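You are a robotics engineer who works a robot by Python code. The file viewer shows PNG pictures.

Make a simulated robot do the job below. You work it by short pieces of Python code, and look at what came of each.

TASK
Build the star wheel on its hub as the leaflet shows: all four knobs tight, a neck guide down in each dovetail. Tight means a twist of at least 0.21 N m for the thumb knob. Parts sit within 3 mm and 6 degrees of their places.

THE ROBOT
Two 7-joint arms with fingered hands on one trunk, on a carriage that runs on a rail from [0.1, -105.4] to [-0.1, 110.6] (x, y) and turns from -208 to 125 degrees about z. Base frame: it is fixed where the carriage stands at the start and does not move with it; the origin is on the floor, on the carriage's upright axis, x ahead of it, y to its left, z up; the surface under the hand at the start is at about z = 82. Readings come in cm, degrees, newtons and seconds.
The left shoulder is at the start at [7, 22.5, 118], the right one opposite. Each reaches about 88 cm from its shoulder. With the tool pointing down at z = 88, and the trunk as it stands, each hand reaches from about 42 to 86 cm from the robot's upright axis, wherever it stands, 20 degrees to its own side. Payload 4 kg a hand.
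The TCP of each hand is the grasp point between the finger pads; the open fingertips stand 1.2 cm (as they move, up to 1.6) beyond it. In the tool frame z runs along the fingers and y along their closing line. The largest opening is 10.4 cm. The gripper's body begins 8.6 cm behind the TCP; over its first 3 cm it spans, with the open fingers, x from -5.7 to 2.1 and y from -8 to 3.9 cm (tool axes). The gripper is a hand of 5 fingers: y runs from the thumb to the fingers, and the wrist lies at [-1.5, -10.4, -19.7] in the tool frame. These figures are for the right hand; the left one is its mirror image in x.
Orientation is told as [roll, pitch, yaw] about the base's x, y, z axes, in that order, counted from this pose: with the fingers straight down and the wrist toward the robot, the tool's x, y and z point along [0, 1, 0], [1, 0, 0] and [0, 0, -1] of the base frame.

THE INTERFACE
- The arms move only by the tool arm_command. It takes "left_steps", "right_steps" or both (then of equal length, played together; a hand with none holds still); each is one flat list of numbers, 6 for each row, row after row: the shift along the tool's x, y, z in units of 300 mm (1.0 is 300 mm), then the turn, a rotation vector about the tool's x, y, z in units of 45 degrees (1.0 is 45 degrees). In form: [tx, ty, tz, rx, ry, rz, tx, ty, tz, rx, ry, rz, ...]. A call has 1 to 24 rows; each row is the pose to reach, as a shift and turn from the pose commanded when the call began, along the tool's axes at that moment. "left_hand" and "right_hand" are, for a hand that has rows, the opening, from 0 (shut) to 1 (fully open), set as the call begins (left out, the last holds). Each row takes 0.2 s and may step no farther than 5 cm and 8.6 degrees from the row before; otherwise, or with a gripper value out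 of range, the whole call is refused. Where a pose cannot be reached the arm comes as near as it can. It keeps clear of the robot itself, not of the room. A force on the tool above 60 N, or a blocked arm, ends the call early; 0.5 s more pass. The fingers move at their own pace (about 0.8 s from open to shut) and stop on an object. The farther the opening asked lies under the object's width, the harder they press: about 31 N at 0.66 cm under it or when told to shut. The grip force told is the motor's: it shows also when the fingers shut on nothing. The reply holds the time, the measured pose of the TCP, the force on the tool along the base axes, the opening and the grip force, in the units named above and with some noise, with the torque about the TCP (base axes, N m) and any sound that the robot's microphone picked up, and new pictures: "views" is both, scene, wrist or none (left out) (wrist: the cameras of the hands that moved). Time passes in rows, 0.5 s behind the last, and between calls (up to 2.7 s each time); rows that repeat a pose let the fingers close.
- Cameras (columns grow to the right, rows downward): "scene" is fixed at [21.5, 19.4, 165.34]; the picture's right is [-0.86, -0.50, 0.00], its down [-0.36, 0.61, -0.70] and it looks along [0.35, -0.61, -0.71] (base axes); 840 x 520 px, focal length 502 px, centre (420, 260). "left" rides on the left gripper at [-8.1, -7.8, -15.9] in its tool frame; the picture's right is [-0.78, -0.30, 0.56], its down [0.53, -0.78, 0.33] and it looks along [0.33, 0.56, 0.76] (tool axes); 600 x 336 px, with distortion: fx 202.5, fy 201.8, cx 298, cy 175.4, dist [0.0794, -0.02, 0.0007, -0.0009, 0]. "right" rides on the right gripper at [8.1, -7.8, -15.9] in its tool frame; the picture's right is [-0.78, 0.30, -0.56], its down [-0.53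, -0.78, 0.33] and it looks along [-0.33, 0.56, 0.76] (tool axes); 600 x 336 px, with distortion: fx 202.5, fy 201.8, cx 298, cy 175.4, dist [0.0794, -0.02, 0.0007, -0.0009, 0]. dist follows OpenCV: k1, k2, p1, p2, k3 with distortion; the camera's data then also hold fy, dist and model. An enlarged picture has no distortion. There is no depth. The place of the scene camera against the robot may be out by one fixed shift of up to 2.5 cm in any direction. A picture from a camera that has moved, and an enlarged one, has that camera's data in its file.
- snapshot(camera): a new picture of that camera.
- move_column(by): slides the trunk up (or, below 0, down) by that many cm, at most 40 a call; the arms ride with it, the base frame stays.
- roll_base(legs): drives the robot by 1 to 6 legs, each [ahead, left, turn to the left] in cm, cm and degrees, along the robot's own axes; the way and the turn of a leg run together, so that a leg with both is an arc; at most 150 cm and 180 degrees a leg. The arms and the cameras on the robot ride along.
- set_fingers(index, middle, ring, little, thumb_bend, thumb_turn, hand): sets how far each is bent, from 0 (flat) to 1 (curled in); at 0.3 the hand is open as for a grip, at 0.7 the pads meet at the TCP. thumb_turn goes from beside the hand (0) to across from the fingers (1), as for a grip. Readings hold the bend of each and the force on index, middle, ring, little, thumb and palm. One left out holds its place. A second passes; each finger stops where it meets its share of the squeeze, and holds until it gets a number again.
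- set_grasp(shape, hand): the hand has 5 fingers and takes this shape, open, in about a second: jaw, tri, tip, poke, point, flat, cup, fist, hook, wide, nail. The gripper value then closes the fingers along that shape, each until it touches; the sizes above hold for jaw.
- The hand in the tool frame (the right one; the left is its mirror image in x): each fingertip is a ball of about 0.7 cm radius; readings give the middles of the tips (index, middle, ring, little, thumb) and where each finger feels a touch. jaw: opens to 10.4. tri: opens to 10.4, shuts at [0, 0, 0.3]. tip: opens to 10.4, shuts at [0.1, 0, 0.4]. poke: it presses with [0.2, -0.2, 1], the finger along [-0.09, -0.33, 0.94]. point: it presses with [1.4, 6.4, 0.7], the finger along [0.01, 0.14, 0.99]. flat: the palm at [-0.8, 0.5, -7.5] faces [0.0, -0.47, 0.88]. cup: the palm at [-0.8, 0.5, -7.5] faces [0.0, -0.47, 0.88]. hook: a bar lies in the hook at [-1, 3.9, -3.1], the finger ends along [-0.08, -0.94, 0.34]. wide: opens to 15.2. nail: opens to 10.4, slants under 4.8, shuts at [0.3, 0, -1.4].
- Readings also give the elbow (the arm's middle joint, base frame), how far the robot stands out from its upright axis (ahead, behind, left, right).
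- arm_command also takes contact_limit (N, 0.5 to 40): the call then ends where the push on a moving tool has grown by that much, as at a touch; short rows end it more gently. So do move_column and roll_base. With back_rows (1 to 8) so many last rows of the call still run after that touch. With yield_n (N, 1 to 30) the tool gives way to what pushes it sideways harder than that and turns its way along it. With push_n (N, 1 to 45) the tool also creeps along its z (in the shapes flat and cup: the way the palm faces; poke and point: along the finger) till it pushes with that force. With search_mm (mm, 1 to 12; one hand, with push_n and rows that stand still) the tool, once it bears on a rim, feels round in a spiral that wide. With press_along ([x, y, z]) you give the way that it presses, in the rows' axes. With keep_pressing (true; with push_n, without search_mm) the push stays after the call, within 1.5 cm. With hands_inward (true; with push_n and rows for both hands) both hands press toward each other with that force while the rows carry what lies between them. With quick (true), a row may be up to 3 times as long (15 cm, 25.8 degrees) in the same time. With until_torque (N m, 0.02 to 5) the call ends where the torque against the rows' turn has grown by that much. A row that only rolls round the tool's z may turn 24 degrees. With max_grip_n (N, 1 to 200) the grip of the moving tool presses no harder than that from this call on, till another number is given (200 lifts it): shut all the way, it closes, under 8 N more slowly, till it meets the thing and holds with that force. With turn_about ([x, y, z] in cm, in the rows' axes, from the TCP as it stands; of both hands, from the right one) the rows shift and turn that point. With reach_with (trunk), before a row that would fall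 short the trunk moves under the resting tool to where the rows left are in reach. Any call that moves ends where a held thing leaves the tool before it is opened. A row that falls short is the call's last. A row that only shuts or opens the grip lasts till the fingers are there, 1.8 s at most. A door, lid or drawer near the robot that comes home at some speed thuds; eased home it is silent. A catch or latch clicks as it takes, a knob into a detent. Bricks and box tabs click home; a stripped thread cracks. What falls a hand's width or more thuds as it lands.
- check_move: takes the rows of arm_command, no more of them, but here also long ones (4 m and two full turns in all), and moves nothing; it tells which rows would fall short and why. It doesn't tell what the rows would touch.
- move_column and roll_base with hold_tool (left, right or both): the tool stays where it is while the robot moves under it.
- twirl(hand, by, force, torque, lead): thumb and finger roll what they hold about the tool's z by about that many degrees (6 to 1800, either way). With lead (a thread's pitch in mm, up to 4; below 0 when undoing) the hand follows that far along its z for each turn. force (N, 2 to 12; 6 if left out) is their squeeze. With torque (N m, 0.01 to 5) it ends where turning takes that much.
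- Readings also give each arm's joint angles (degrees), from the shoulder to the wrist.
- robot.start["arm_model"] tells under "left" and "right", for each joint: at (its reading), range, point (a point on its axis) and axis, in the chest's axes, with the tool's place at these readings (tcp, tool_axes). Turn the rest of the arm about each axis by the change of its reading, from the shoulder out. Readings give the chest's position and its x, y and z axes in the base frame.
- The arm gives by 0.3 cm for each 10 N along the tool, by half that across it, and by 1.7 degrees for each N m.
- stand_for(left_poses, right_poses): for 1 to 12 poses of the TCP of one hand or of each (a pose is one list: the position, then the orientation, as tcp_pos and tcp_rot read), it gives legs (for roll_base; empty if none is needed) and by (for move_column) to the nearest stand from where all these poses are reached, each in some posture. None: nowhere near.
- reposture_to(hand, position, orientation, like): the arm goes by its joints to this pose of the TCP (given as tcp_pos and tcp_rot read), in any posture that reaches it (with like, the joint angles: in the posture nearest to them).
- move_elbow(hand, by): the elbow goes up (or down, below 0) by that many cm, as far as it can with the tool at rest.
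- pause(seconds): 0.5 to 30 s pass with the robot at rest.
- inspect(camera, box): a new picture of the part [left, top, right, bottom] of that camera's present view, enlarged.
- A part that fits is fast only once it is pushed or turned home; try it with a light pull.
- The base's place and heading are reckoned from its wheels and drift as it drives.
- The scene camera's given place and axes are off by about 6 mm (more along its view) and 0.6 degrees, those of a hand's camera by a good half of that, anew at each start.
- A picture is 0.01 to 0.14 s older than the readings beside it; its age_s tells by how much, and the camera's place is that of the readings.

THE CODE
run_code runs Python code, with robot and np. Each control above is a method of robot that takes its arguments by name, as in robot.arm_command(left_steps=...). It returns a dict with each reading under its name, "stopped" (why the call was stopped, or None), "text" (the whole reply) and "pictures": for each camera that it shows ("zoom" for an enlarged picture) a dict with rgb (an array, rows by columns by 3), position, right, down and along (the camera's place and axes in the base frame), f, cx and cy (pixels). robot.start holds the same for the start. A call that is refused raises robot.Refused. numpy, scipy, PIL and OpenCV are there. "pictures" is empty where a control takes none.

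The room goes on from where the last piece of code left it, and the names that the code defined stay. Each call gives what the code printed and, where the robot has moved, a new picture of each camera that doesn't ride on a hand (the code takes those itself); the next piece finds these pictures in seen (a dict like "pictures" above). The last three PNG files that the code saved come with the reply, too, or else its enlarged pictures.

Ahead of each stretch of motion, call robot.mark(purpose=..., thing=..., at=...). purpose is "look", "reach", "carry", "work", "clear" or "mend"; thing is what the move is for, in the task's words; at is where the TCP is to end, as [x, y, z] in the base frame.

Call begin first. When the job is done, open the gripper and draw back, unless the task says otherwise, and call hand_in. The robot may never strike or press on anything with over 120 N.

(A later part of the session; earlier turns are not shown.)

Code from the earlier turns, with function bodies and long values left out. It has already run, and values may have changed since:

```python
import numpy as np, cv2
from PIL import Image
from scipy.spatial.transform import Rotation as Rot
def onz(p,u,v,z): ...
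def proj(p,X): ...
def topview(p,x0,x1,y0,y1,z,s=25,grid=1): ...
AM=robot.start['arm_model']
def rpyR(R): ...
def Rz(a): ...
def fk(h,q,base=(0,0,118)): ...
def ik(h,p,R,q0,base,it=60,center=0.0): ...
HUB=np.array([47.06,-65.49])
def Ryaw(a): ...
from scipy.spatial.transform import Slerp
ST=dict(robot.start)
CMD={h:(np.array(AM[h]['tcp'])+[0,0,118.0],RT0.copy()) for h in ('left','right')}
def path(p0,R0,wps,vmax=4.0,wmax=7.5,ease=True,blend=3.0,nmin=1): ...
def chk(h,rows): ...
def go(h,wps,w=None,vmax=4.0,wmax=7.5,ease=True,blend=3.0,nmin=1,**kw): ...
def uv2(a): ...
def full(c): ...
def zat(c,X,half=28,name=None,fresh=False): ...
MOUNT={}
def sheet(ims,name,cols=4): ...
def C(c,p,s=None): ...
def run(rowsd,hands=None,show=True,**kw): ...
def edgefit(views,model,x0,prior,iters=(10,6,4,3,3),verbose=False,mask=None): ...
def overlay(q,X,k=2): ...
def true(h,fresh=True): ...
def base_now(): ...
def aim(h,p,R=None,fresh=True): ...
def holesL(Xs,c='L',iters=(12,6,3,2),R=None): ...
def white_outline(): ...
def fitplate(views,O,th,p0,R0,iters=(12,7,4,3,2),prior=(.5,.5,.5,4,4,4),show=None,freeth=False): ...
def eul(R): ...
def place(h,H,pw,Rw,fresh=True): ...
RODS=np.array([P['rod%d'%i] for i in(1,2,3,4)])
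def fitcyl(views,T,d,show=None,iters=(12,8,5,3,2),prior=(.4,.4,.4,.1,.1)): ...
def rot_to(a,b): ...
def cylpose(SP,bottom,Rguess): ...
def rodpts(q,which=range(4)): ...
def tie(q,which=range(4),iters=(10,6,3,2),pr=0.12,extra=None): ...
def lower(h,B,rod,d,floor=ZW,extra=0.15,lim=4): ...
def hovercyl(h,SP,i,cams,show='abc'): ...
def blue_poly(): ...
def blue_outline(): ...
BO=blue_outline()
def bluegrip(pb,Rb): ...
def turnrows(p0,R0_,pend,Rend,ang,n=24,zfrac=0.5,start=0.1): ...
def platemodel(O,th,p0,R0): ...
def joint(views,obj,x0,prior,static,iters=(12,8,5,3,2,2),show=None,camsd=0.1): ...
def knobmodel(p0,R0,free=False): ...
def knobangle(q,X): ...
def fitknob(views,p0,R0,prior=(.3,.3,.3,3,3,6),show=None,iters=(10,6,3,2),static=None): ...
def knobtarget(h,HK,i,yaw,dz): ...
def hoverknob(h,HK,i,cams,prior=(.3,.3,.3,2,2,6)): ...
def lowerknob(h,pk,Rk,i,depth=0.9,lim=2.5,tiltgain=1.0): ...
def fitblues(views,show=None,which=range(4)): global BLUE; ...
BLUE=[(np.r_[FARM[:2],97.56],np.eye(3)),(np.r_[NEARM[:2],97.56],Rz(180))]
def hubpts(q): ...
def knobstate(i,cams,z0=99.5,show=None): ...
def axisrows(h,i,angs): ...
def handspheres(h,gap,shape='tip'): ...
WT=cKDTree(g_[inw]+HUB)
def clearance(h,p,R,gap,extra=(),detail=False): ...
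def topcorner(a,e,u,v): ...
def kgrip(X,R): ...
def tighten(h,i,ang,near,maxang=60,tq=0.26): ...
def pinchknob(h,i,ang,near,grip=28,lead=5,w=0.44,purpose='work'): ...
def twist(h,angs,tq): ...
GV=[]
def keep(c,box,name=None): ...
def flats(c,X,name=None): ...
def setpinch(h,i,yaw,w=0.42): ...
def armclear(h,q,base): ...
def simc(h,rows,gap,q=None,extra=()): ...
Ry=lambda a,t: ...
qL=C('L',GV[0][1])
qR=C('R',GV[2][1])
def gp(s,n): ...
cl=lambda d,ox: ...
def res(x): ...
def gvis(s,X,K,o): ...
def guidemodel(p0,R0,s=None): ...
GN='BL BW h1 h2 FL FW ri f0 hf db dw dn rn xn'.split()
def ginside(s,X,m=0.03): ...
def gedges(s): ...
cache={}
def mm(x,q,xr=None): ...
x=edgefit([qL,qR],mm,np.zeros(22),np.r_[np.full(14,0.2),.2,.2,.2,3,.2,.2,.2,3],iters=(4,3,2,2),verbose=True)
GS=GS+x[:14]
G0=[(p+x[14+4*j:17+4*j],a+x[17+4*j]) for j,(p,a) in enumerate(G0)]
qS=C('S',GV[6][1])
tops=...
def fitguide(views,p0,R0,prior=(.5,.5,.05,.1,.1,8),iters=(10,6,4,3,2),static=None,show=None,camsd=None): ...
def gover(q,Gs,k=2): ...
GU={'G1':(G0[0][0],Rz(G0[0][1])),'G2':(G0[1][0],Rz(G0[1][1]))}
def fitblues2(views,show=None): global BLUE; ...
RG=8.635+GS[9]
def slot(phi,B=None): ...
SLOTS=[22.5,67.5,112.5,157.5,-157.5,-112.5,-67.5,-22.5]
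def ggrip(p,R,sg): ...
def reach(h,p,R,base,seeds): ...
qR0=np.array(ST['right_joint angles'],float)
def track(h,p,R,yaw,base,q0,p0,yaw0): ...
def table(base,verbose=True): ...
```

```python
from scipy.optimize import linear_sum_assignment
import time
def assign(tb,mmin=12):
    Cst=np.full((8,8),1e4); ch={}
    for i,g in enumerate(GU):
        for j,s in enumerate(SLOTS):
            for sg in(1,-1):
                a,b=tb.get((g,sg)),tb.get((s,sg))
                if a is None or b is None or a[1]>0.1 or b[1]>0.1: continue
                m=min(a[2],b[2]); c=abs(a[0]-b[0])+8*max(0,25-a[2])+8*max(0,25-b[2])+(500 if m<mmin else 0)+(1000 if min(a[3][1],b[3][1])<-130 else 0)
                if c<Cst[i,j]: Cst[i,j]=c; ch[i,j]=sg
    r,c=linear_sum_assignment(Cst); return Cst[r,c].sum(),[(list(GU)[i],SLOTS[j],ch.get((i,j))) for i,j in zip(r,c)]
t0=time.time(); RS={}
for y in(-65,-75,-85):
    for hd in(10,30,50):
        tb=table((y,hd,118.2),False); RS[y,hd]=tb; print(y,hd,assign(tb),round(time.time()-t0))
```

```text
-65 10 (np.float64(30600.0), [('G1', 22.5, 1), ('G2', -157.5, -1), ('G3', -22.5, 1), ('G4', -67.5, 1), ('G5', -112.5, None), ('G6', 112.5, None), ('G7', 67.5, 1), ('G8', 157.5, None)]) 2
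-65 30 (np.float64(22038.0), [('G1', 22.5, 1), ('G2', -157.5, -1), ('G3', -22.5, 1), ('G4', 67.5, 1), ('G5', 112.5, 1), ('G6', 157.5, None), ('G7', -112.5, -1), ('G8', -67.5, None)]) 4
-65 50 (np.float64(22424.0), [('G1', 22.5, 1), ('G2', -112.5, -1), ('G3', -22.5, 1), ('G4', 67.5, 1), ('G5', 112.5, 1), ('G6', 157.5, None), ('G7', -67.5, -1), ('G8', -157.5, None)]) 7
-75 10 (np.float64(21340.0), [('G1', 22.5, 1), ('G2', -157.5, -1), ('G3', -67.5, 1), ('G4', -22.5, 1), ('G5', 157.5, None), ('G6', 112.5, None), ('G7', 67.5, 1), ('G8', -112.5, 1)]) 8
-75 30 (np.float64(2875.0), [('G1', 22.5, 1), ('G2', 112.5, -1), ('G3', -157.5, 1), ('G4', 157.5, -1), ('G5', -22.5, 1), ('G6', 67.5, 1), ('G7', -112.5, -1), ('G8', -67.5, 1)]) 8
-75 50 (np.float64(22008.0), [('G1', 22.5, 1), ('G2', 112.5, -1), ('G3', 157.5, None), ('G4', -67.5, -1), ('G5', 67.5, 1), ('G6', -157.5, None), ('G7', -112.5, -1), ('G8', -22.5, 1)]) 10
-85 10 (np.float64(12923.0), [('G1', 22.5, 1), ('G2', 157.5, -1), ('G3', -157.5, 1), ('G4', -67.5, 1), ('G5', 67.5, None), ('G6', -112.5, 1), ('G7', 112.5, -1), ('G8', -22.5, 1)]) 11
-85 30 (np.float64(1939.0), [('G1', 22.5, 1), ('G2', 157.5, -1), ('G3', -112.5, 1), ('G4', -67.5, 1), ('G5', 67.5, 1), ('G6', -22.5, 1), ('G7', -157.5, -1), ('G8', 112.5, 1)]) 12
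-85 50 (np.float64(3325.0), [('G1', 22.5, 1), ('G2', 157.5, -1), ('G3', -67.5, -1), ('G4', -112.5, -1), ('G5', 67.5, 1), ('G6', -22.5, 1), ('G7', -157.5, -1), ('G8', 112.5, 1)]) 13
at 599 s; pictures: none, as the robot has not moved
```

```python
tb=table((-85,28,118.2))
for y in(-80,-85,-90,-95):
    for hd in(15,22,30,38):
        for cz in (112,118.2):
            tb=table((y,hd,cz),False); RS[y,hd,cz]=tb; print(y,hd,cz,assign(tb,8))
```

```text
array([  66.,   49.,  -69.,   48.,   99., -112., -142.])) clr 1.6
G5 1 (47, 0.0, 50, array([  46., -117.,  108.]), array([ 58.,  55., -56.,  52.,  92., -52., -35.])) clr 1.6
G6 1 (49, 0.0, 48, array([  43., -122.,  109.]), array([ 52.,  65., -54.,  50., 106., -55., -51.])) clr 1.6
G7 1 (-46, 0.0, 18, array([  31., -132.,  121.]), array([ 44.,  98., -78., 126.,  37., -76., 121.])) clr 1.6
G7 -1 (134, 0.0, 31, array([  35., -131.,  117.]), array([  52.,   89.,  -76.,   83.,  127.,  -84., -123.])) clr 1.6
G8 1 (57, 0.0, 26, array([  36., -130.,  116.]), array([ 50.,  86., -75.,  63., 138., -51., -75.])) clr 1.6
22.5 1 (112, 0.0, 40, array([  50., -100.,  111.]), array([ 76.,  28., -66.,  78.,  97., -75., -39.])) clr 
22.5 -1 (-68, 0.0, 2, array([ 46., -84., 123.]), array([ 100.,    0., -107.,   60.,   90., -113.,  151.])) clr 
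67.5 1 (157, 0.0, 18, array([ 48., -88., 113.]), array([ 80.,   8., -67.,  53., 106., -97., -82.])) clr 
67.5 -1 (-23, 0.0, 7, array([ 47., -85., 121.]), array([  94.,    3.,  -95.,   80.,   65., -108.,  124.])) clr 
112.5 1 (202, 0.0, 2, array([ 45., -83., 116.]), array([  86.,   -3.,  -80.,   50.,  113., -113., -114.])) clr 
112.5 -1 (22, 0.0, 20, array([ 49., -91., 119.]), array([ 91.,  13., -90., 105.,  54., -95.,  97.])) clr 
157.5 -1 (67, 0.0, 21, array([  51., -100.,  115.]), array([ 83.,  29., -82., 123.,  57., -76.,  56.])) clr 
-157.5 1 (-68, 0.0, 2, array([ 35., -83., 140.]), array([ 134.,  -10., -134.,  102.,  134.,  -80.,  170.])) clr 
-157.5 -1 (112, 0.0, 23, array([  49., -109.,  112.]), array([ 75.,  43., -72., 121.,  89., -66.,  -8.])) clr 
-112.5 1 (-23, 0.0, 5, array([ 50., -98., 125.]), array([ 103.,   25., -102.,  124.,   77., -110.,  147.])) clr 
-112.5 -1 (157, 0.0, 25, array([  50., -108.,  111.]), array([ 73.,  41., -67., 103., 114., -90., -66.])) clr 
-67.5 1 (22, 0.0, 18, array([  50., -110.,  116.]), array([ 83.,  46., -82., 126.,  51., -92.,  84.])) clr 
-67.5 -1 (202, 0.0, 2, array([ 51., -99., 117.]), array([  87.,   28.,  -84.,   78.,  119., -113., -117.])) clr 
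-22.5 1 (67, 0.0, 37, array([  49., -110.,  113.]), array([ 76.,  46., -72., 107.,  70., -66.,  22.])) clr 
-80 15 112 (np.float64(1401.0), [('G1', 22.5, 1), ('G2', 157.5, -1), ('G3', -112.5, 1), ('G4', 112.5, -1), ('G5', -67.5, 1), ('G6', 67.5, 1), ('G7', -157.5, -1), ('G8', -22.5, 1)])
-80 15 118.2 (np.float64(1963.0), [('G1', 112.5, -1), ('G2', 157.5, -1), ('G3', -112.5, 1), ('G4', -67.5, 1), ('G5', 67.5, 1), ('G6', -22.5, 1), ('G7', -157.5, -1), ('G8', 22.5, 1)])
-80 22 112 (np.float64(1457.0), [('G1', 22.5, 1), ('G2', 157.5, -1), ('G3', -112.5, 1), ('G4', -157.5, 1), ('G5', -67.5, 1), ('G6', 67.5, 1), ('G7', 112.5, -1), ('G8', -22.5, 1)])
-80 22 118.2 (np.float64(1933.0), [('G1', 22.5, 1), ('G2', 157.5, -1), ('G3', -112.5, 1), ('G4', -157.5, 1), ('G5', -67.5, 1), ('G6', -22.5, 1), ('G7', 112.5, -1), ('G8', 67.5, 1)])
-80 30 112 (np.float64(2061.0), [('G1', 22.5, 1), ('G2', 112.5, -1), ('G3', -112.5, 1), ('G4', -157.5, 1), ('G5', -67.5, 1), ('G6', -22.5, 1), ('G7', 157.5, -1), ('G8', 67.5, 1)])
-80 30 118.2 (np.float64(2113.0), [('G1', 22.5, 1), ('G2', 157.5, -1), ('G3', -157.5, 1), ('G4', -67.5, 1), ('G5', 67.5, 1), ('G6', -22.5, 1), ('G7', -112.5, -1), ('G8', 112.5, 1)])
-80 38 112 (np.float64(2767.0), [('G1', 22.5, 1), ('G2', 112.5, -1), ('G3', -157.5, 1), ('G4', 157.5, -1), ('G5', -67.5, 1), ('G6', 67.5, 1), ('G7', -112.5, -1), ('G8', -22.5, 1)])
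-80 38 118.2 (np.float64(2833.0), [('G1', 22.5, 1), ('G2', 112.5, -1), ('G3', -112.5, 1), ('G4', 157.5, -1), ('G5', -67.5, 1), ('G6', 67.5, 1), ('G7', -157.5, -1), ('G8', -22.5, 1)])
-85 15 112 (np.float64(4069.0), [('G1', 67.5, -1), ('G2', 157.5, -1), ('G3', -112.5, 1), ('G4', 112.5, -1), ('G5', -67.5, 1), ('G6', -22.5, 1), ('G7', -157.5, -1), ('G8', 22.5, 1)])
-85 15 118.2 (np.float64(3221.0), [('G1', 22.5, 1), ('G2', 157.5, -1), ('G3', -112.5, 1), ('G4', 67.5, -1), ('G5', -67.5, 1), ('G6', -157.5, 1), ('G7', 112.5, -1), ('G8', -22.5, 1)])
-85 22 112 (np.float64(3321.0), [('G1', 22.5, 1), ('G2', 157.5, -1), ('G3', -112.5, 1), ('G4', 112.5, -1), ('G5', -67.5, 1), ('G6', 67.5, 1), ('G7', -157.5, -1), ('G8', -22.5, 1)])
-85 22 118.2 (np.float64(3795.0), [('G1', 22.5, 1), ('G2', 157.5, -1), ('G3', -112.5, 1), ('G4', -67.5, 1), ('G5', 67.5, 1), ('G6', -22.5, 1), ('G7', -157.5, -1), ('G8', 112.5, 1)])
-85 30 112 (np.float64(2893.0), [('G1', 22.5, 1), ('G2', 157.5, -1), ('G3', -112.5, 1), ('G4', -157.5, 1), ('G5', -67.5, 1), ('G6', -22.5, 1), ('G7', 112.5, -1), ('G8', 67.5, 1)])
-85 30 118.2 (np.float64(1939.0), [('G1', 22.5, 1), ('G2', 157.5, -1), ('G3', -112.5, 1), ('G4', -67.5, 1), ('G5', 67.5, 1), ('G6', -22.5, 1), ('G7', -157.5, -1), ('G8', 112.5, 1)])
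-85 38 112 (np.float64(2013.0), [('G1', 22.5, 1), ('G2', 157.5, -1), ('G3', -112.5, 1), ('G4', -157.5, 1), ('G5', -67.5, 1), ('G6', -22.5, 1), ('G7', 112.5, -1), ('G8', 67.5, 1)])
-85 38 118.2 (np.float64(2037.0), [('G1', 22.5, 1), ('G2', 157.5, -1), ('G3', -157.5, 1), ('G4', -112.5, -1), ('G5', -67.5, 1), ('G6', -22.5, 1), ('G7', 112.5, -1), ('G8', 67.5, 1)])
-90 15 112 (np.float64(12245.0), [('G1', 22.5, 1), ('G2', 157.5, -1), ('G3', -112.5, 1), ('G4', -157.5, 1), ('G5', -67.5, 1), ('G6', -22.5, 1), ('G7', 112.5, -1), ('G8', 67.5, None)])
-90 15 118.2 (np.float64(12237.0), [('G1', 22.5, 1), ('G2', 157.5, -1), ('G3', -112.5, 1), ('G4', -157.5, 1), ('G5', -67.5, 1), ('G6', -22.5, 1), ('G7', 112.5, -1), ('G8', 67.5, None)])
-90 22 112 (np.float64(4005.0), [('G1', 67.5, -1), ('G2', 157.5, -1), ('G3', -112.5, 1), ('G4', 112.5, -1), ('G5', -67.5, 1), ('G6', -22.5, 1), ('G7', -157.5, -1), ('G8', 22.5, 1)])
-90 22 118.2 (np.float64(4665.0), [('G1', 22.5, 1), ('G2', 157.5, -1), ('G3', -112.5, 1), ('G4', 67.5, -1), ('G5', -67.5, 1), ('G6', -157.5, 1), ('G7', 112.5, -1), ('G8', -22.5, 1)])
-90 30 112 (np.float64(3303.0), [('G1', 22.5, 1), ('G2', 157.5, -1), ('G3', -112.5, 1), ('G4', -67.5, 1), ('G5', -22.5, 1), ('G6', 67.5, 1), ('G7', -157.5, -1), ('G8', 112.5, 1)])
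-90 30 118.2 (np.float64(3789.0), [('G1', 22.5, 1), ('G2', 157.5, -1), ('G3', -112.5, 1), ('G4', 112.5, -1), ('G5', -67.5, 1), ('G6', -22.5, 1), ('G7', -157.5, -1), ('G8', 67.5, 1)])
-90 38 112 (np.float64(3867.0), [('G1', 22.5, 1), ('G2', 157.5, -1), ('G3', -112.5, 1), ('G4', -67.5, 1), ('G5', 67.5, 1), ('G6', -22.5, 1), ('G7', -157.5, -1), ('G8', 112.5, 1)])
-90 38 118.2 (np.float64(3893.0), [('G1', 22.5, 1), ('G2', 157.5, -1), ('G3', -67.5, 1), ('G4', -112.5, -1), ('G5', 67.5, 1), ('G6', -22.5, 1), ('G7', -157.5, -1), ('G8', 112.5, 1)])
-95 15 112 (np.float64(21985.0), [('G1', 22.5, 1), ('G2', 157.5, -1), ('G3', -112.5, 1), ('G4', 112.5, None), ('G5', -67.5, 1), ('G6', -22.5, 1), ('G7', -157.5, -1), ('G8', 67.5, None)])
-95 15 118.2 (np.float64(22000.0), [('G1', 22.5, 1), ('G2', 157.5, -1), ('G3', -112.5, 1), ('G4', -67.5, 1), ('G5', 112.5, None), ('G6', -22.5, 1), ('G7', -157.5, -1), ('G8', 67.5, None)])
-95 22 112 (np.float64(12197.0), [('G1', 22.5, 1), ('G2', 157.5, -1), ('G3', -112.5, 1), ('G4', -157.5, 1), ('G5', -67.5, 1), ('G6', -22.5, 1), ('G7', 112.5, -1), ('G8', 67.5, None)])
-95 22 118.2 (np.float64(12697.0), [('G1', 22.5, 1), ('G2', 157.5, -1), ('G3', -112.5, 1), ('G4', -157.5, -1), ('G5', -67.5, 1), ('G6', -22.5, 1), ('G7', 112.5, -1), ('G8', 67.5, None)])
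-95 30 112 (np.float64(4973.0), [('G1', 67.5, -1), ('G2', 157.5, -1), ('G3', -112.5, 1), ('G4', 112.5, -1), ('G5', -67.5, 1), ('G6', -22.5, 1), ('G7', -157.5, -1), ('G8', 22.5, 1)])
-95 30 118.2 (np.float64(4641.0), [('G1', 22.5, 1), ('G2', 157.5, -1), ('G3', -112.5, 1), ('G4', 67.5, -1), ('G5', -67.5, 1), ('G6', -157.5, 1), ('G7', 112.5, -1), ('G8', -22.5, 1)])
-95 38 112 (np.float64(4837.0), [('G1', 22.5, 1), ('G2', 157.5, -1), ('G3', -112.5, 1), ('G4', 112.5, -1), ('G5', -67.5, 1), ('G6', -22.5, 1), ('G7', -157.5, -1), ('G8', 67.5, 1)])
-95 38 118.2 (np.float64(3789.0), [('G1', 22.5, 1), ('G2', 157.5, -1), ('G3', -112.5, 1), ('G4', 112.5, -1), ('G5', -67.5, 1), ('G6', -22.5, 1), ('G7', -157.5, -1), ('G8', 67.5, 1)])
at 599 s; pictures: none, as the robot has not moved
```

```python
def near(R): return (eul(R)[2])
pR,RR=CMD['right']
for g,sg,s in (('G2',-1,112.5),('G2',-1,157.5),('G4',1,-157.5),('G3',1,-112.5),('G4',1,-112.5),('G3',1,-157.5)):
    a,Ra=ggrip(*GU[g],sg); b,Rb=ggrip(*slot(s),sg)
    wps=[(a+[0,0,10],Ra),(a,Ra),(a+[0,0,12],Ra),(b+[0,0,4],Rb),(b,Rb)]
    rows=path(pR,RR,wps,vmax=5,wmax=10,ease=False,blend=0.1)
    print(g,s,rpyR(Ra)[2].round(),rpyR(Rb)[2].round(),chk('right',rows).split('\n')[0])
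for cz in (108,113,118.2,124):
    tb=table((-54.3,-12.5,cz),False); print(cz,{k:tb[k][1:3] for k in [('G2',-1),('G3',1),('G4',1),(112.5,-1),(157.5,-1),(-157.5,1),(-112.5,1)]})
for l in range(1):
    R=Ryaw(22.5); p=ggrip(*slot(112.5),-1)[0]; q,e,m=track('left',p,R,22.5,(-54.3,-12.5,118.2),ST['left_joint angles'],CMD['left'][0],-120); print('left',q.round(),e,m)
```

```text
G2 112.5 82.0 22.0 every row is in reach
G2 157.5 82.0 67.0 every row is in reach
G4 -157.5 -10.0 -68.0 every row is in reach
G3 -112.5 -15.0 -23.0 every row is in reach
G4 -112.5 -10.0 -23.0 every row is in reach
G3 -157.5 -15.0 -68.0 every row is in reach
108 {('G2', -1): (0.0, 29), ('G3', 1): (0.0, 40), ('G4', 1): (0.0, 54), (112.5, -1): (0.0, 26), (157.5, -1): (0.0, 23), (-157.5, 1): (0.0, 10), (-112.5, 1): (0.0, 16)}
113 {('G2', -1): (0.0, 32), ('G3', 1): (0.0, 37), ('G4', 1): (0.0, 57), (112.5, -1): (0.0, 24), (157.5, -1): (0.0, 20), (-157.5, 1): (0.0, 9), (-112.5, 1): (0.0, 16)}
118.2 {('G2', -1): (0.0, 33), ('G3', 1): (0.0, 31), ('G4', 1): (0.0, 53), (112.5, -1): (0.0, 23), (157.5, -1): (0.0, 20), (-157.5, 1): (0.0, 7), (-112.5, 1): (0.0, 15)}
124 {('G2', -1): (0.0, 18), ('G3', 1): (0.0, 12), ('G4', 1): (0.0, 46), (112.5, -1): (0.0, 24), (157.5, -1): (0.0, 20), (-157.5, 1): (0.0, 5), (-112.5, 1): (0.0, 14)}
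left [  98.   22.  -97.  126.   68. -110.  135.] 0.00015339782713690036 5.140819440413509
at 599 s; pictures: scene
```

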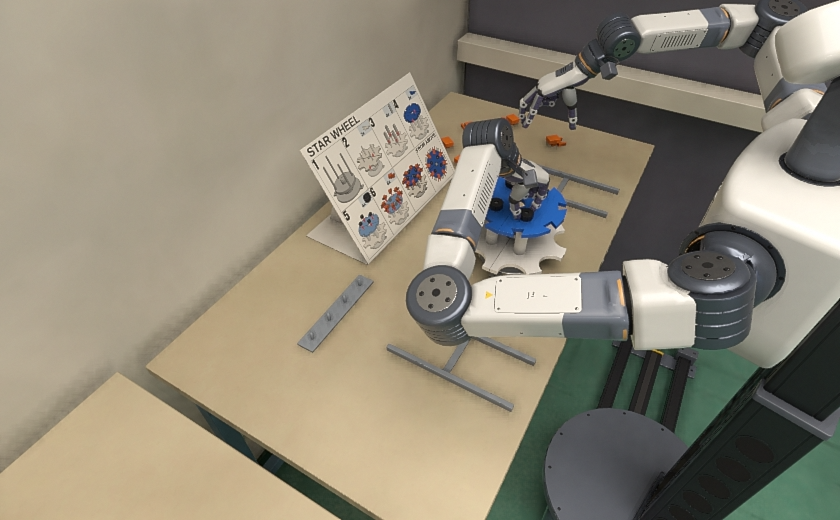

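```python
Lf=full('L'); Sf=C('S',full('S'))
def camat(h,p,R,ref):
    Rm,tm=MOUNT[h]; q=dict(ref); Rc=R@Rm; q['position']=p+R@tm; q['right'],q['down'],q['along']=Rc[:,0],Rc[:,1],Rc[:,2]; return q
def segd(a,b,X):
    d=b-a; t=np.clip((X-a)@d/(d@d),0,1); return np.linalg.norm(a+t[:,None]*d-X,axis=1)
base=(-54.3,-12.5,118.2); tg_=[slot(s)[0]+[0,0,1.5] for s in SLOTS]; out_=[]
for x in(46,52,58):
  for y in(-40,-36):
    for z in(98,102):
      for yaw in(-60,-75,-90):
        for t in(20,30,40):
            R=Ryaw(yaw)@Rot.from_euler('x',-t,degrees=True).as_matrix(); p=np.array([x,y,z],float); q=camat('left',p,R,Lf); uv=proj(q,np.array(tg_))
            inview=min(uv[:,0].min(),600-uv[:,0].max(),uv[:,1].min(),336-uv[:,1].max())
            S=handspheres('left',4.6)[:-6]; X=S[:,:3]@R.T+p; occ=sum((segd(q['position'],T_,X)-S[:,3]).min()<0.5 for T_ in tg_)
            if inview<15 or occ>0: continue
            qq,e=ik('left',p,R,ST['left_joint angles'],base,it=80,center=0.3); pts=fk('left',qq,base)[2]; A=np.r_[np.linspace(pts[1],pts[3],6),np.linspace(pts[3],pts[5],8),X]
            so=min(segd(Sf['position'],T_,A).min() for T_ in tg_)
            out_.append((x,y,z,yaw,t,round(inview),round(so,1),round(e,2),qq.round(),pts[3].round()))
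for o in sorted(out_,key=lambda o:-o[6])[:14]: print(o)
print(R[:,2])
```

```text
(58, -36, 98, -75, 40, 34, np.float64(14.1), 0.01, array([ 26.,  74., -33.,  95., 152., -49., -85.]), array([ 25.,  -4., 110.]))
(58, -36, 98, -90, 40, 72, np.float64(14.1), 0.0, array([ 37.,  65., -36.,  82., 146., -72., -85.]), array([ 29.,  -7., 107.]))
(58, -36, 98, -90, 30, 48, np.float64(13.6), 0.0, array([ 43.,  66., -40.,  85., 136., -71., -77.]), array([ 29.,  -6., 108.]))
(58, -36, 98, -90, 20, 19, np.float64(12.8), 0.0, array([ 49.,  66., -44.,  88., 126., -72., -68.]), array([ 30.,  -7., 110.]))
(58, -36, 102, -75, 40, 57, np.float64(12.3), 0.0, array([ 29.,  76., -32.,  97., 151., -50., -79.]), array([ 25.,  -3., 111.]))
(58, -36, 102, -90, 40, 91, np.float64(12.3), 0.0, array([ 40.,  66., -34.,  84., 145., -72., -80.]), array([ 29.,  -6., 108.]))
(58, -36, 102, -90, 30, 67, np.float64(11.7), 0.0, array([ 47.,  67., -39.,  86., 136., -73., -72.]), array([ 30.,  -6., 109.]))
(58, -36, 102, -75, 30, 31, np.float64(11.6), 0.0, array([ 39.,  76., -38.,  99., 137., -52., -65.]), array([ 26.,  -3., 112.]))
(58, -40, 98, -75, 40, 33, np.float64(11.5), 0.0, array([ 27.,  69., -32.,  98., 144., -45., -78.]), array([ 26.,  -5., 107.]))
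(58, -40, 98, -90, 40, 70, np.float64(11.5), 0.01, array([ 37.,  61., -35.,  85., 141., -67., -81.]), array([ 30.,  -8., 105.]))
(58, -36, 102, -90, 20, 40, np.float64(11.2), 0.0, array([ 54.,  67., -43.,  89., 126., -75., -64.]), array([ 31.,  -7., 111.]))
(58, -40, 98, -90, 30, 47, np.float64(10.9), 0.0, array([ 43.,  62., -39.,  88., 132., -67., -72.]), array([ 30.,  -8., 107.]))
(52, -36, 98, -75, 40, 64, np.float64(10.2), 0.01, array([ -8.,  83.,  -7., 107., 162., -43., -94.]), array([ 20.,  -1., 113.]))
(52, -36, 98, -90, 40, 95, np.float64(10.2), 0.01, array([ 26.,  76., -36.,  96., 156., -63., -91.]), array([ 24.,  -3., 111.]))
[ 0.   -0.64 -0.77]
at 599 s; pictures: none, as the robot has not moved
```

```python
_hs=handspheres; SHAPE={'left':'tip','right':'tri'}
def handspheres(h,gap,shape=None):
    S=_hs(h,gap)
    if SHAPE[h]=='tri':
        sg=1 if h=='right' else -1; ix=S[:12].copy(); a=ix.copy(); b=ix.copy(); a[:,0]=sg*0.9; b[:,0]=-sg*0.88
        S=np.r_[a,b,S[12:24],S[33:]]
    return S
def gsph(p,R):
    L=[(x,y,1.68,0.66) for x in(-2.9,-1.8,-0.65) for y in(-0.75,0.75)]+[(x,y,z,0.3) for x in(-3.3,-0.25) for y in(-1.15,1.15) for z in(1.3,2.05)]+[(x,y,0.5,0.5) for x in(0,0.8,1.6) for y in(-1.25,1.25)]
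    L=np.array(L); return np.c_[L[:,:3]@R.T+p,L[:,3]]
PLACED={}
def others(k=None): return np.concatenate([gsph(*v) for kk,v in GU.items() if kk!=k and kk not in PLACED]+[gsph(*slot(s)) for kk,s in PLACED.items() if kk!=k]+[np.array([[0,0,0,.1]])])
def simq(h,rows,gap,k=None,q=None,every=1):
    q=np.array(ST[h+'_joint angles'] if q is None else q,float); base=(ST['chest position'][1],ST['robot x, y, heading'][2],ST['chest position'][2]); ex=others(k); mins={}
    for i,(p,R) in enumerate(rows):
        q,e=ik(h,p,R,q,base,center=0.2); c=clearance(h,p,R,gap,ex,detail=True); c['arm']=float(armclear(h,q,base)[0]); c['wall']=round(float(fk(h,q,base)[2][3][1]+142-6),1); c['-e']=-round(e,2)
        c['lim']=round(float(np.minimum(q-AM[h]['lim'][:,0],AM[h]['lim'][:,1]-q).min()))
        for kk,v in c.items():
            if kk not in mins or v<mins[kk][0]: mins[kk]=(v,i)
    print(h,len(rows),'rows; min',mins,'q',q.round()); return q
pL,RL=CMD['left']; Ro=Ryaw(-85)@Rot.from_euler('x',-30,degrees=True).as_matrix()
rowsL=[CMD['left']]*2+path(pL,RL,[(pL+[0,0,3.2],RL),(np.array([47,-52,103.5]),Ryaw(-108)@Rot.from_euler('x',-8,degrees=True).as_matrix()),(np.array([56,-37,101.]),Ro)],vmax=3.5,wmax=7.5,blend=2.0)
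simq('left',rowsL,4.6); print(chk('left',rowsL).split('\n')[0])
a,Ra=ggrip(*GU['G2'],-1); pR,RR=CMD['right']
rowsR=[CMD['right']]*3+path(pR,RR,[(a+[-1,-1,15],Ryaw(70)),(a+[0,0,7],Ra),(a+[0,0,2.2],Ra)],vmax=3.5,wmax=7.5)
simq('right',rowsR+[(a,Ra)],4.0,'G2'); print(chk('right',rowsR).split('\n')[0])
```

```text
left 13 rows; min {'white': (9.7, 0), 'blue': (0.3, 0), 'knobs': (0.7, 0), 'table': (15.8, 0), 'leaf': (25.8, 12), 'extra': (25.9, 0), 'arm': (12.3, 0), 'wall': (112.8, 0), '-e': (-0.01, 8), 'lim': (35, 2)} q [ 29.  65. -19.  96. 127. -68. -64.]
every row is in reach
right 17 rows; min {'white': (5.5, 16), 'blue': (7.2, 14), 'knobs': (9.9, 7), 'table': (1.1, 16), 'leaf': (7.2, 16), 'extra': (0.4, 16), 'arm': (6.7, 16), 'wall': (26.6, 1), '-e': (-0.01, 1), 'lim': (31, 13)} q [ 68.  12. -54.  35.  89. -81. -81.]
every row is in reach
at 599 s; pictures: scene
```

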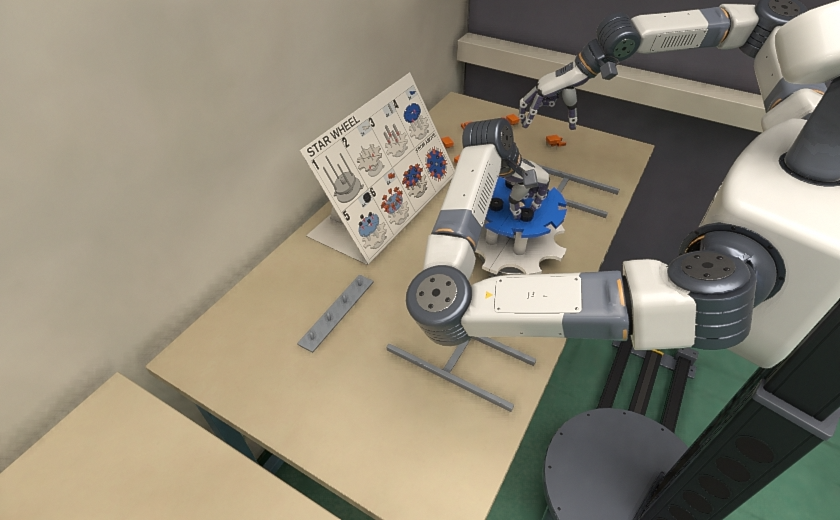

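```python
robot.mark(purpose='reach',thing='first neck guide (the left hand draws back from the knob)',at=list(map(float,a)))
r=run({'left':rowsL,'right':rowsR},{'left':0.46,'right':0.39})
def seeguide(k,cams='R',show='a',prior=(.4,.4,.05,.1,.1,4)):
    p,R=GU[k]; c0=p+R@np.array([-0.8,0,1.2]); vs=[C(c,zat(c,c0,43 if c=='S' else 44)) for c in cams]
    pg,Rg=fitguide(vs,p,R,prior=prior,iters=(10,6,3,2),show=show); print(k,pg,eul(Rg),'moved',pg-p); return pg,Rg
pg,Rg=seeguide('G2'); pt,Rt=true('right'); print(pt,rpyR(Rt),'err',ggrip(pg,Rg,-1)[0]-pt); print(ST['right_fingertips'])
Image.fromarray(full('L')['rgb']).save('b.png')
```

```text
t=604.5 stop=None left: pos [55.84, -36.96, 100.88] rot [0.1, -30.2, -84.8] F [0.5, -0.3, -0.4] T [-0.02, 0.03, -0.02] w 4.82 g 0.0 ff [0.0, 0.0, 0.0, 0.0, 0.0, 0.1]
   q [40.8, 73.5, -39.4, 96.2, 139.0, -60.6, -71.3] elbow [26.85, -4.18, 111.09] chest [0.13, -54.35, 118.2]
t=604.5 stop=None right: pos [63.71, -78.79, 86.48] rot [-0.5, 0.1, 82.1] F [0.4, 0.1, 0.6] T [0.0, -0.01, 0.01] w 3.79 g 0.1 ff [0.0, 0.0, 0.0, 0.0, 0.0, 0.1]
   q [80.1, 16.1, -92.6, 37.3, 125.7, -71.0, -83.3] elbow [32.34, -92.38, 112.41] chest [0.13, -54.35, 118.2]
  EXTRA: ["left joints allow a turn about the tool's z of: [130.0, -40.0]", "right joints allow a turn about the tool's z of: [50.0, -10.0]"]
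edgefit n 70 inl 69 med 0.14
  shifts [[-0.0, -0.0, 0.0]]
G2 [ 61.83 -78.47  82.08] [  0.01   0.   171.88] moved [-0.04 -0.04  0.02]
[ 63.55 -78.81  86.53] [-0.35  0.15 82.22] err [-0.07  0.21 -2.21]
[[0.84, 2.67, 0.36], [-0.94, 2.71, 0.41], [-2.56, -0.62, -5.52], [-3.62, -0.85, -6.26], [0.04, -2.83, 0.34]]
at 604 s; pictures: scene, a.png, b.png
```

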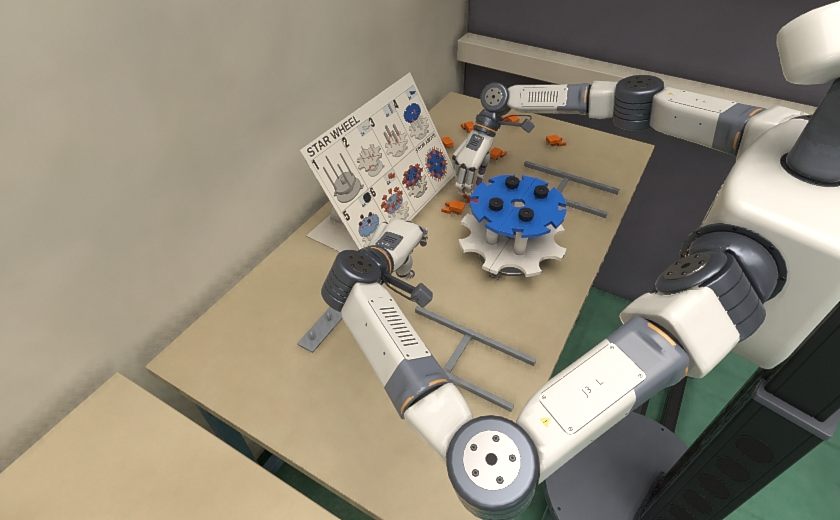

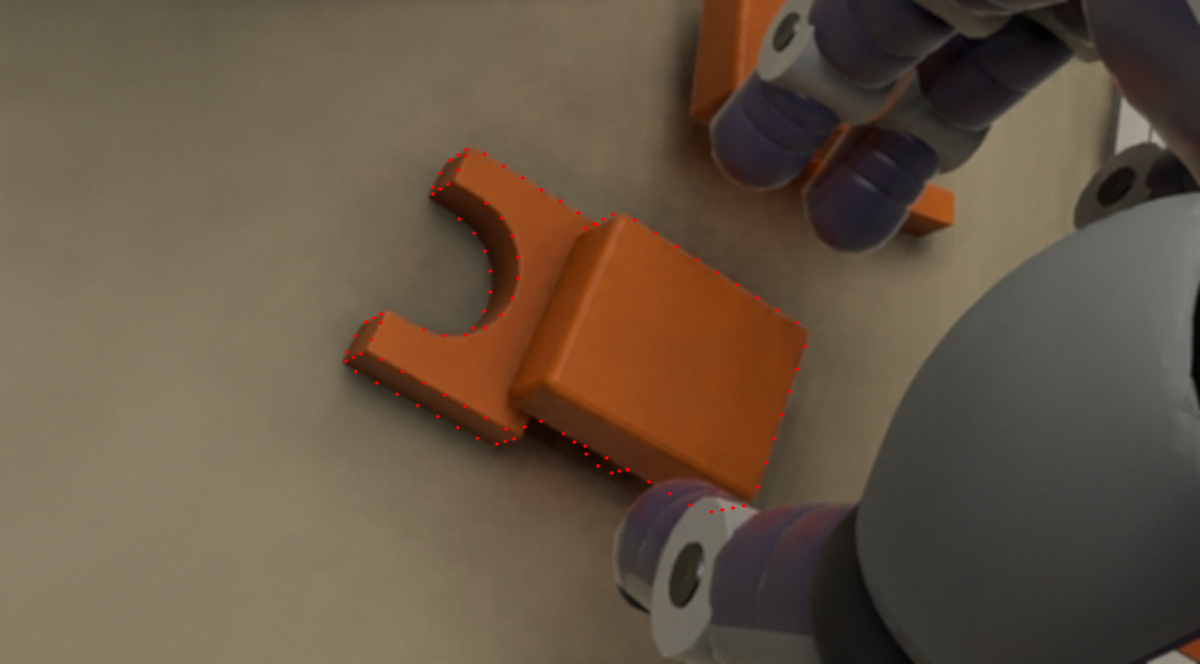

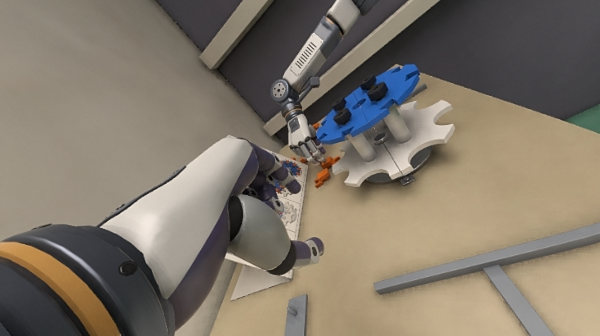

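```python
vsB=[C('S',zat('S',np.r_[HUB,97.5],43)),C('L',zat('L',np.r_[HUB,97.5],40))]
B2=fitblues2(vsB,show='bc')
def gripguide(k,pg,Rg,sg,force=18):
    tg=aim('right',*ggrip(pg,Rg,sg)); r=go('right',[tg],vmax=1.1,contact_limit=None) if False else go('right',[tg],vmax=1.1)
    r=run({'right':[CMD['right']]},{'right':0.0},max_grip_n=force); ft=ST['right_fingertips']; print(ft[0],ft[1],ft[4])
    pt,Rt=true('right'); vs=[C('R',zat('R',pg+Rg@np.array([-0.8,0,1.2]),44))]
    p2,R2=fitguide(vs,pg,Rg,prior=(.3,.3,.1,1,1,4),iters=(8,5,3,2),show='a'); H=((p2-pt)@Rt,Rt.T@R2); print(p2,eul(R2),'in tool',H[0]); return H
HG=gripguide('G2',pg,Rg,-1)
```

```text
edgefit n 401 inl 400 med 0.16
  shifts [[-0.0, 0.0, 0.0], [-0.01, -0.02, -0.03]]
[-0.04  0.07  0.    0.07 -0.06 -0.15 -0.01  0.09  0.01  0.04  0.02 -0.24]
t=605.9 stop=None right: pos [63.62, -78.93, 84.25] rot [-0.1, -0.2, 81.7] F [0.4, -0.7, 0.2] T [0.01, 0.0, -0.01] w 3.79 g 0.0 ff [0.0, 0.0, 0.0, 0.0, 0.0, 0.1]
   q [77.7, 14.9, -91.7, 34.4, 125.3, -70.5, -85.2] elbow [32.42, -91.41, 110.93] chest [0.13, -54.35, 118.19]
  EXTRA: ["right joints allow a turn about the tool's z of: [50.0, -10.0]"]
t=607.4 stop=None right: pos [63.62, -78.9, 84.26] rot [-0.1, -0.2, 81.7] F [-0.3, -0.5, 0.1] T [-0.03, 0.04, 0.0] w 2.2 g 18.1 ff [8.8, 8.3, 0.1, 0.1, 17.2, 0.0]
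   q [77.7, 15.0, -91.7, 34.5, 125.3, -70.4, -85.1] elbow [32.42, -91.41, 110.93] chest [0.14, -54.35, 118.19]
  EXTRA: ["right joints allow a turn about the tool's z of: [50.0, -10.0]"]
[0.83, 1.81, 0.44] [-0.87, 1.93, 0.43] [-0.01, -1.84, 0.3]
edgefit n 64 inl 63 med 0.15
  shifts [[0.0, 0.0, 0.0]]
[ 61.9  -78.46  82.11] [  1.1    0.51 169.2 ] in tool [1.69 0.01 2.16]
at 607 s; pictures: scene, b.png, c.png, a.png
```

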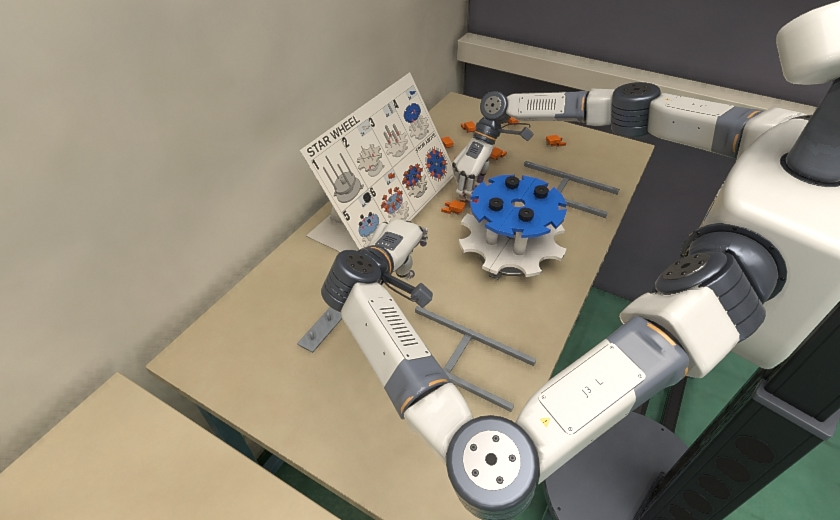

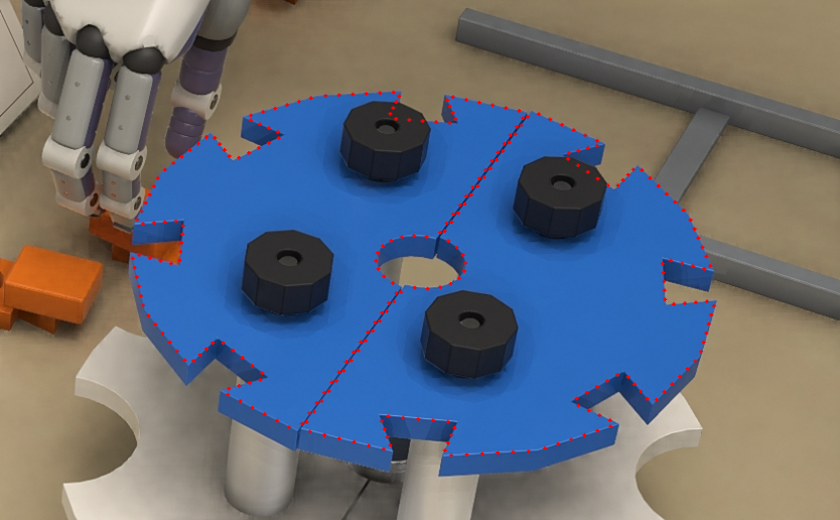

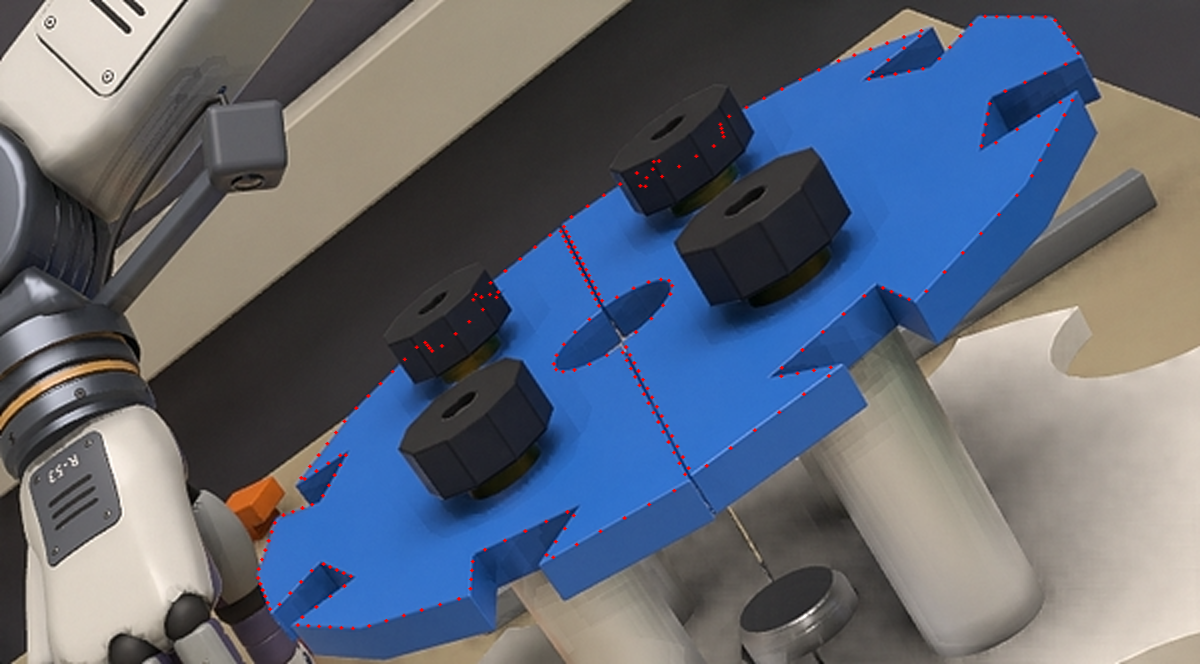

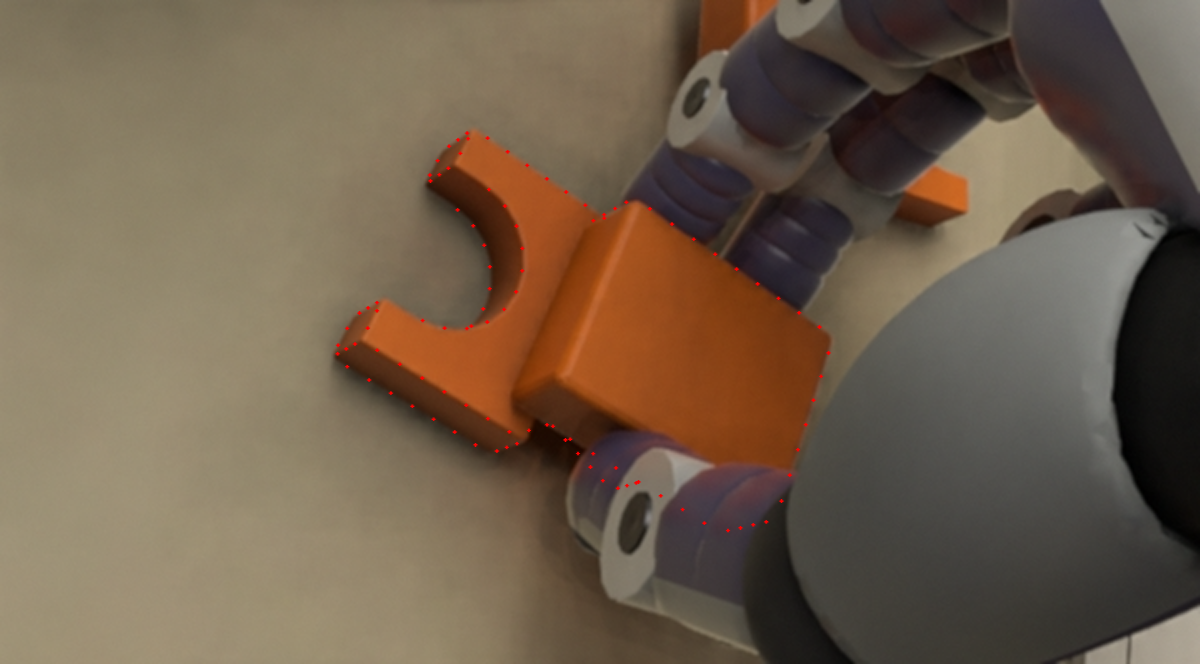

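```python
BLUE=B2
def gclear(rows,H):
    "lowest gap between the carried guide and the wheel or other things"
    out=[]
    for p,R in rows:
        S=gsph(p+R@H[0],R@H[1]); S=np.r_[S,[np.r_[p+R@(H[0]+H[1]@np.array([-1.7,y,0.5])),0.5] for y in(-.75,.75)]]; X,r=S[:,:3],S[:,3]
        dz=lambda a,b:np.maximum(0,np.maximum(a-X[:,2],X[:,2]-b)); rad=np.hypot(*(X[:,:2]-HUB).T)
        d=[(np.hypot(WT.query(X[:,:2])[0],dz(87.35,88.15))-r).min(),(np.hypot(np.maximum(0,rad-10.45),dz(96.56,97.56))-r).min()]
        d+=[(np.hypot(np.maximum(0,np.hypot(*(X[:,:2]-c[:2]).T)-1.6),dz(88,99.5))-r).min() for c in RODS]
        if PLACED: E=np.concatenate([gsph(*slot(s)) for s in PLACED.values()]); d.append((np.linalg.norm(X[:,None]-E[None,:,:3],axis=2)-r[:,None]-E[None,:,3]).min())
        out.append(round(float(min(d)),1))
    return out
def carryrows(k,phi,H,via=(),hov=0.6,zc=104.0):
    ps,Rs=slot(phi); tg=place('right',H,ps+[0,0,GS[2]+hov],Rs); p0,R0_=CMD['right']; o=uv2(phi)
    sl=Slerp([0,1],Rot.from_matrix([R0_,tg[1]])); f=lambda s:sl(s).as_matrix()
    d=tg[0]-p0; d[2]=0; L=np.linalg.norm(d); d/=L; rad=np.linalg.norm(p0[:2]-HUB); go_=np.clip(rad-19,0,L*0.7)
    wps=[(p0+[0,0,6],R0_),(np.r_[(p0+d*go_)[:2],zc],f(0.35))]+[(np.array(v,float),f(s)) for v,s in via]+[(np.r_[(tg[0]+o*0.8)[:2],tg[0][2]+2.8],tg[1]),tg]
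    rows=path(p0,R0_,wps,vmax=3.8,wmax=7.5,blend=2.5)
    # ease the last step
    rows=rows[:-1]+[((rows[-2][0]+3*rows[-1][0])/4,tg[1]),rows[-1]]
    simq('right',rows,2.4,k); print('guide',gclear(rows,H)); print(chk('right',rows).split('\n')[0]); return rows
rows=carryrows('G2',112.5,HG)
```

```text
right 17 rows; min {'white': (5.6, 0), 'blue': (1.7, 16), 'knobs': (2.0, 16), 'table': (2.5, 0), 'leaf': (7.9, 0), 'extra': (1.5, 0), 'arm': (8.5, 0), 'wall': (36.5, 8), '-e': (-0.01, 3), 'lim': (23, 14)} q [ 87.  20. -84. 121.  56. -79.  67.]
guide [5.4, 4.4, 4.7, 6.1, 5.2, 5.6, 5.1, 3.7, 2.2, 2.4, 1.8, 1.7, 1.8, 2.3, 1.7, 0.9, 0.6]
every row is in reach
at 607 s; pictures: scene
```

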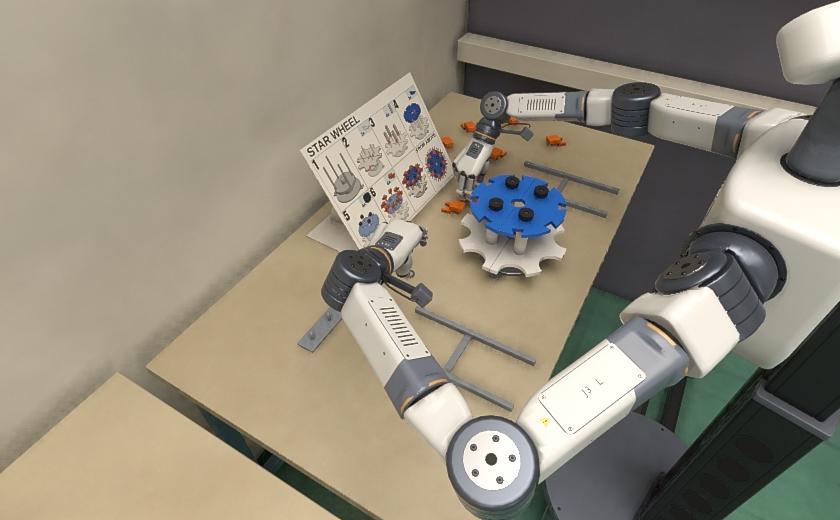

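```python
def hidden(X,o,Gs,hand):
    "points hidden from o by knobs, guides, the hand or the blue plate"
    d=o-X; d/=np.linalg.norm(d,axis=1)[:,None]; t=np.arange(0.1,14,0.12); Y=X[:,None]+d[:,None]*t[None,:,None]; h=np.zeros(len(X),bool)
    for c in RODS: h|=((np.hypot(Y[...,0]-c[0],Y[...,1]-c[1])<1.68)&(Y[...,2]<99.55)&(Y[...,2]>98.05)).any(1)
    for p,R in Gs: h|=ginside(GS,(Y-p)@R,-0.06).any(1)
    if hand is not None:
        for s in hand:
            w=s[:3]-X; tt=np.clip((w*d).sum(1),0,np.linalg.norm(o-X,axis=1)-3); h|=np.linalg.norm(w-tt[:,None]*d,axis=1)<s[3]
    return h
def handnow(h):
    pt,Rt=true(h,False); ft=np.array(ST[h+'_fingertips']); S=handspheres(h,ft[0,1]-ft[4,1]-1.4)[:-6].copy(); S[:,:3]=S[:,:3]@Rt.T+pt; return S
_bp=blue_poly()
def platepts(q,c,rad,Gs,hand):
    X=[];T=[]; o=np.array(q['position'])
    for p,R in BLUE:
        V=np.c_[_bp,np.zeros(len(_bp))]
        for a,b in zip(V[:-1],V[1:]):
            L=np.linalg.norm(b-a); t=(b-a)/L; n=np.cross(t,[0,0,1.]); k=max(3,int(L/0.25))
            for s in (np.arange(k)+0.8)/(k+0.6):
                w=p+R@(a+(b-a)*s)
                if np.linalg.norm(w[:2]-c[:2])<rad: X.append(w); T.append(R@t)
    X=np.array(X);T=np.array(T); v=~hidden(X,o,Gs,hand); return X[v],T[v]
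def seeslot(phi,pg,Rg,cams='RSL',show='abc',prior=(.3,.3,.3,2,2,3),iters=(8,5,3,2,2)):
    ps,Rs=slot(phi); c0=(pg+Rg@np.array([-1.0,0,1.0])); half={'R':56,'S':43,'L':28}
    vs=[C(c,zat(c,c0,half[c])) for c in cams]; full('R'); hand=handnow('right'); oth=[slot(s) for s in PLACED.values() if s!=phi]
    st=[platepts(q,ps,11,[(pg,Rg)]+oth,hand) for q in vs]; gm,pose=guidemodel(np.array(pg,float),Rg); idx={id(q):i for i,q in enumerate(vs)}; cache={}
    def m(x,q,xr=None):
        i=idx[id(q)]; xr=x if xr is None else xr; X,T=gm(x[:6],q,xr[:6]); key=(i,)+tuple(xr[:6])
        if key not in cache:
            Xr=gm(xr[:6],q)[0]; o=np.array(q['position']); v=~hidden(Xr,o,oth,hand)
            # below the plate's top: hidden unless seen from outside the rim
            low=Xr[:,2]<97.58; s=(97.58-Xr[:,2])/(o[2]-Xr[:,2]); Y=Xr+s[:,None]*(o-Xr); v&=~(low&((np.hypot(*(Y[:,:2]-HUB).T)<10.6)|(np.hypot(*(Xr[:,:2]-HUB).T)<10.45))); cache[key]=v
        v=cache[key]; return np.r_[X[v],st[i][0]]+x[6+3*i:9+3*i],np.r_[T[v],st[i][1]]
    x=edgefit(vs,m,np.zeros(6+3*len(vs)),np.r_[prior,np.full(3*len(vs),0.08)],iters=iters,verbose=True); print('  shifts',x[6:].reshape(-1,3).round(2).tolist())
    for q,nm in zip(vs,show or ''): Image.fromarray(overlay(q,m(x,q)[0],2) if q['rgb'].shape[1]<700 else overlay(q,m(x,q)[0],2)[220:820,440:1240]).save(nm+'.png')
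    p,R=pose(x[:6]); key=np.array([-1.5,0,0]); e=(p+R@key-(ps+Rs@key))@Rs
    print('slot',phi,'key off (out, side, up over seat)',e.round(3),'turn',eul(Rs.T@R).round(2)); return p,R
def heldpose(H): pt,Rt=true('right'); return pt+Rt@H[0],Rt@H[1]
robot.mark(purpose='carry',thing='neck guide into its dovetail',at=list(map(float,ggrip(*slot(112.5),-1)[0])))
r=run({'right':rows})
pg,Rg=seeslot(112.5,*heldpose(HG))
```

```text
t=611.3 stop=None right: pos [43.41, -56.73, 100.31] rot [0.2, -1.4, 24.4] F [-0.3, 0.0, 0.3] T [0.0, -0.03, -0.01] w 2.2 g 18.2 ff [8.4, 9.4, 0.0, 0.0, 17.7, 0.1]
   q [118.2, 15.8, -113.3, 122.0, 63.6, -51.2, 84.1] elbow [29.29, -91.39, 133.28] chest [0.14, -54.34, 118.22]
  EXTRA: ["right joints allow a turn about the tool's z of: [120.0, -30.0]"]
edgefit n 324 inl 317 med 0.22
  shifts [[-0.05, -0.03, -0.01], [-0.03, 0.11, 0.09], [-0.03, -0.05, -0.03]]
slot 112.5 key off (out, side, up over seat) [-0.04  0.09  1.66] turn [-0.13  0.08  2.15]
at 611 s; pictures: scene, a.png, b.png, c.png
```

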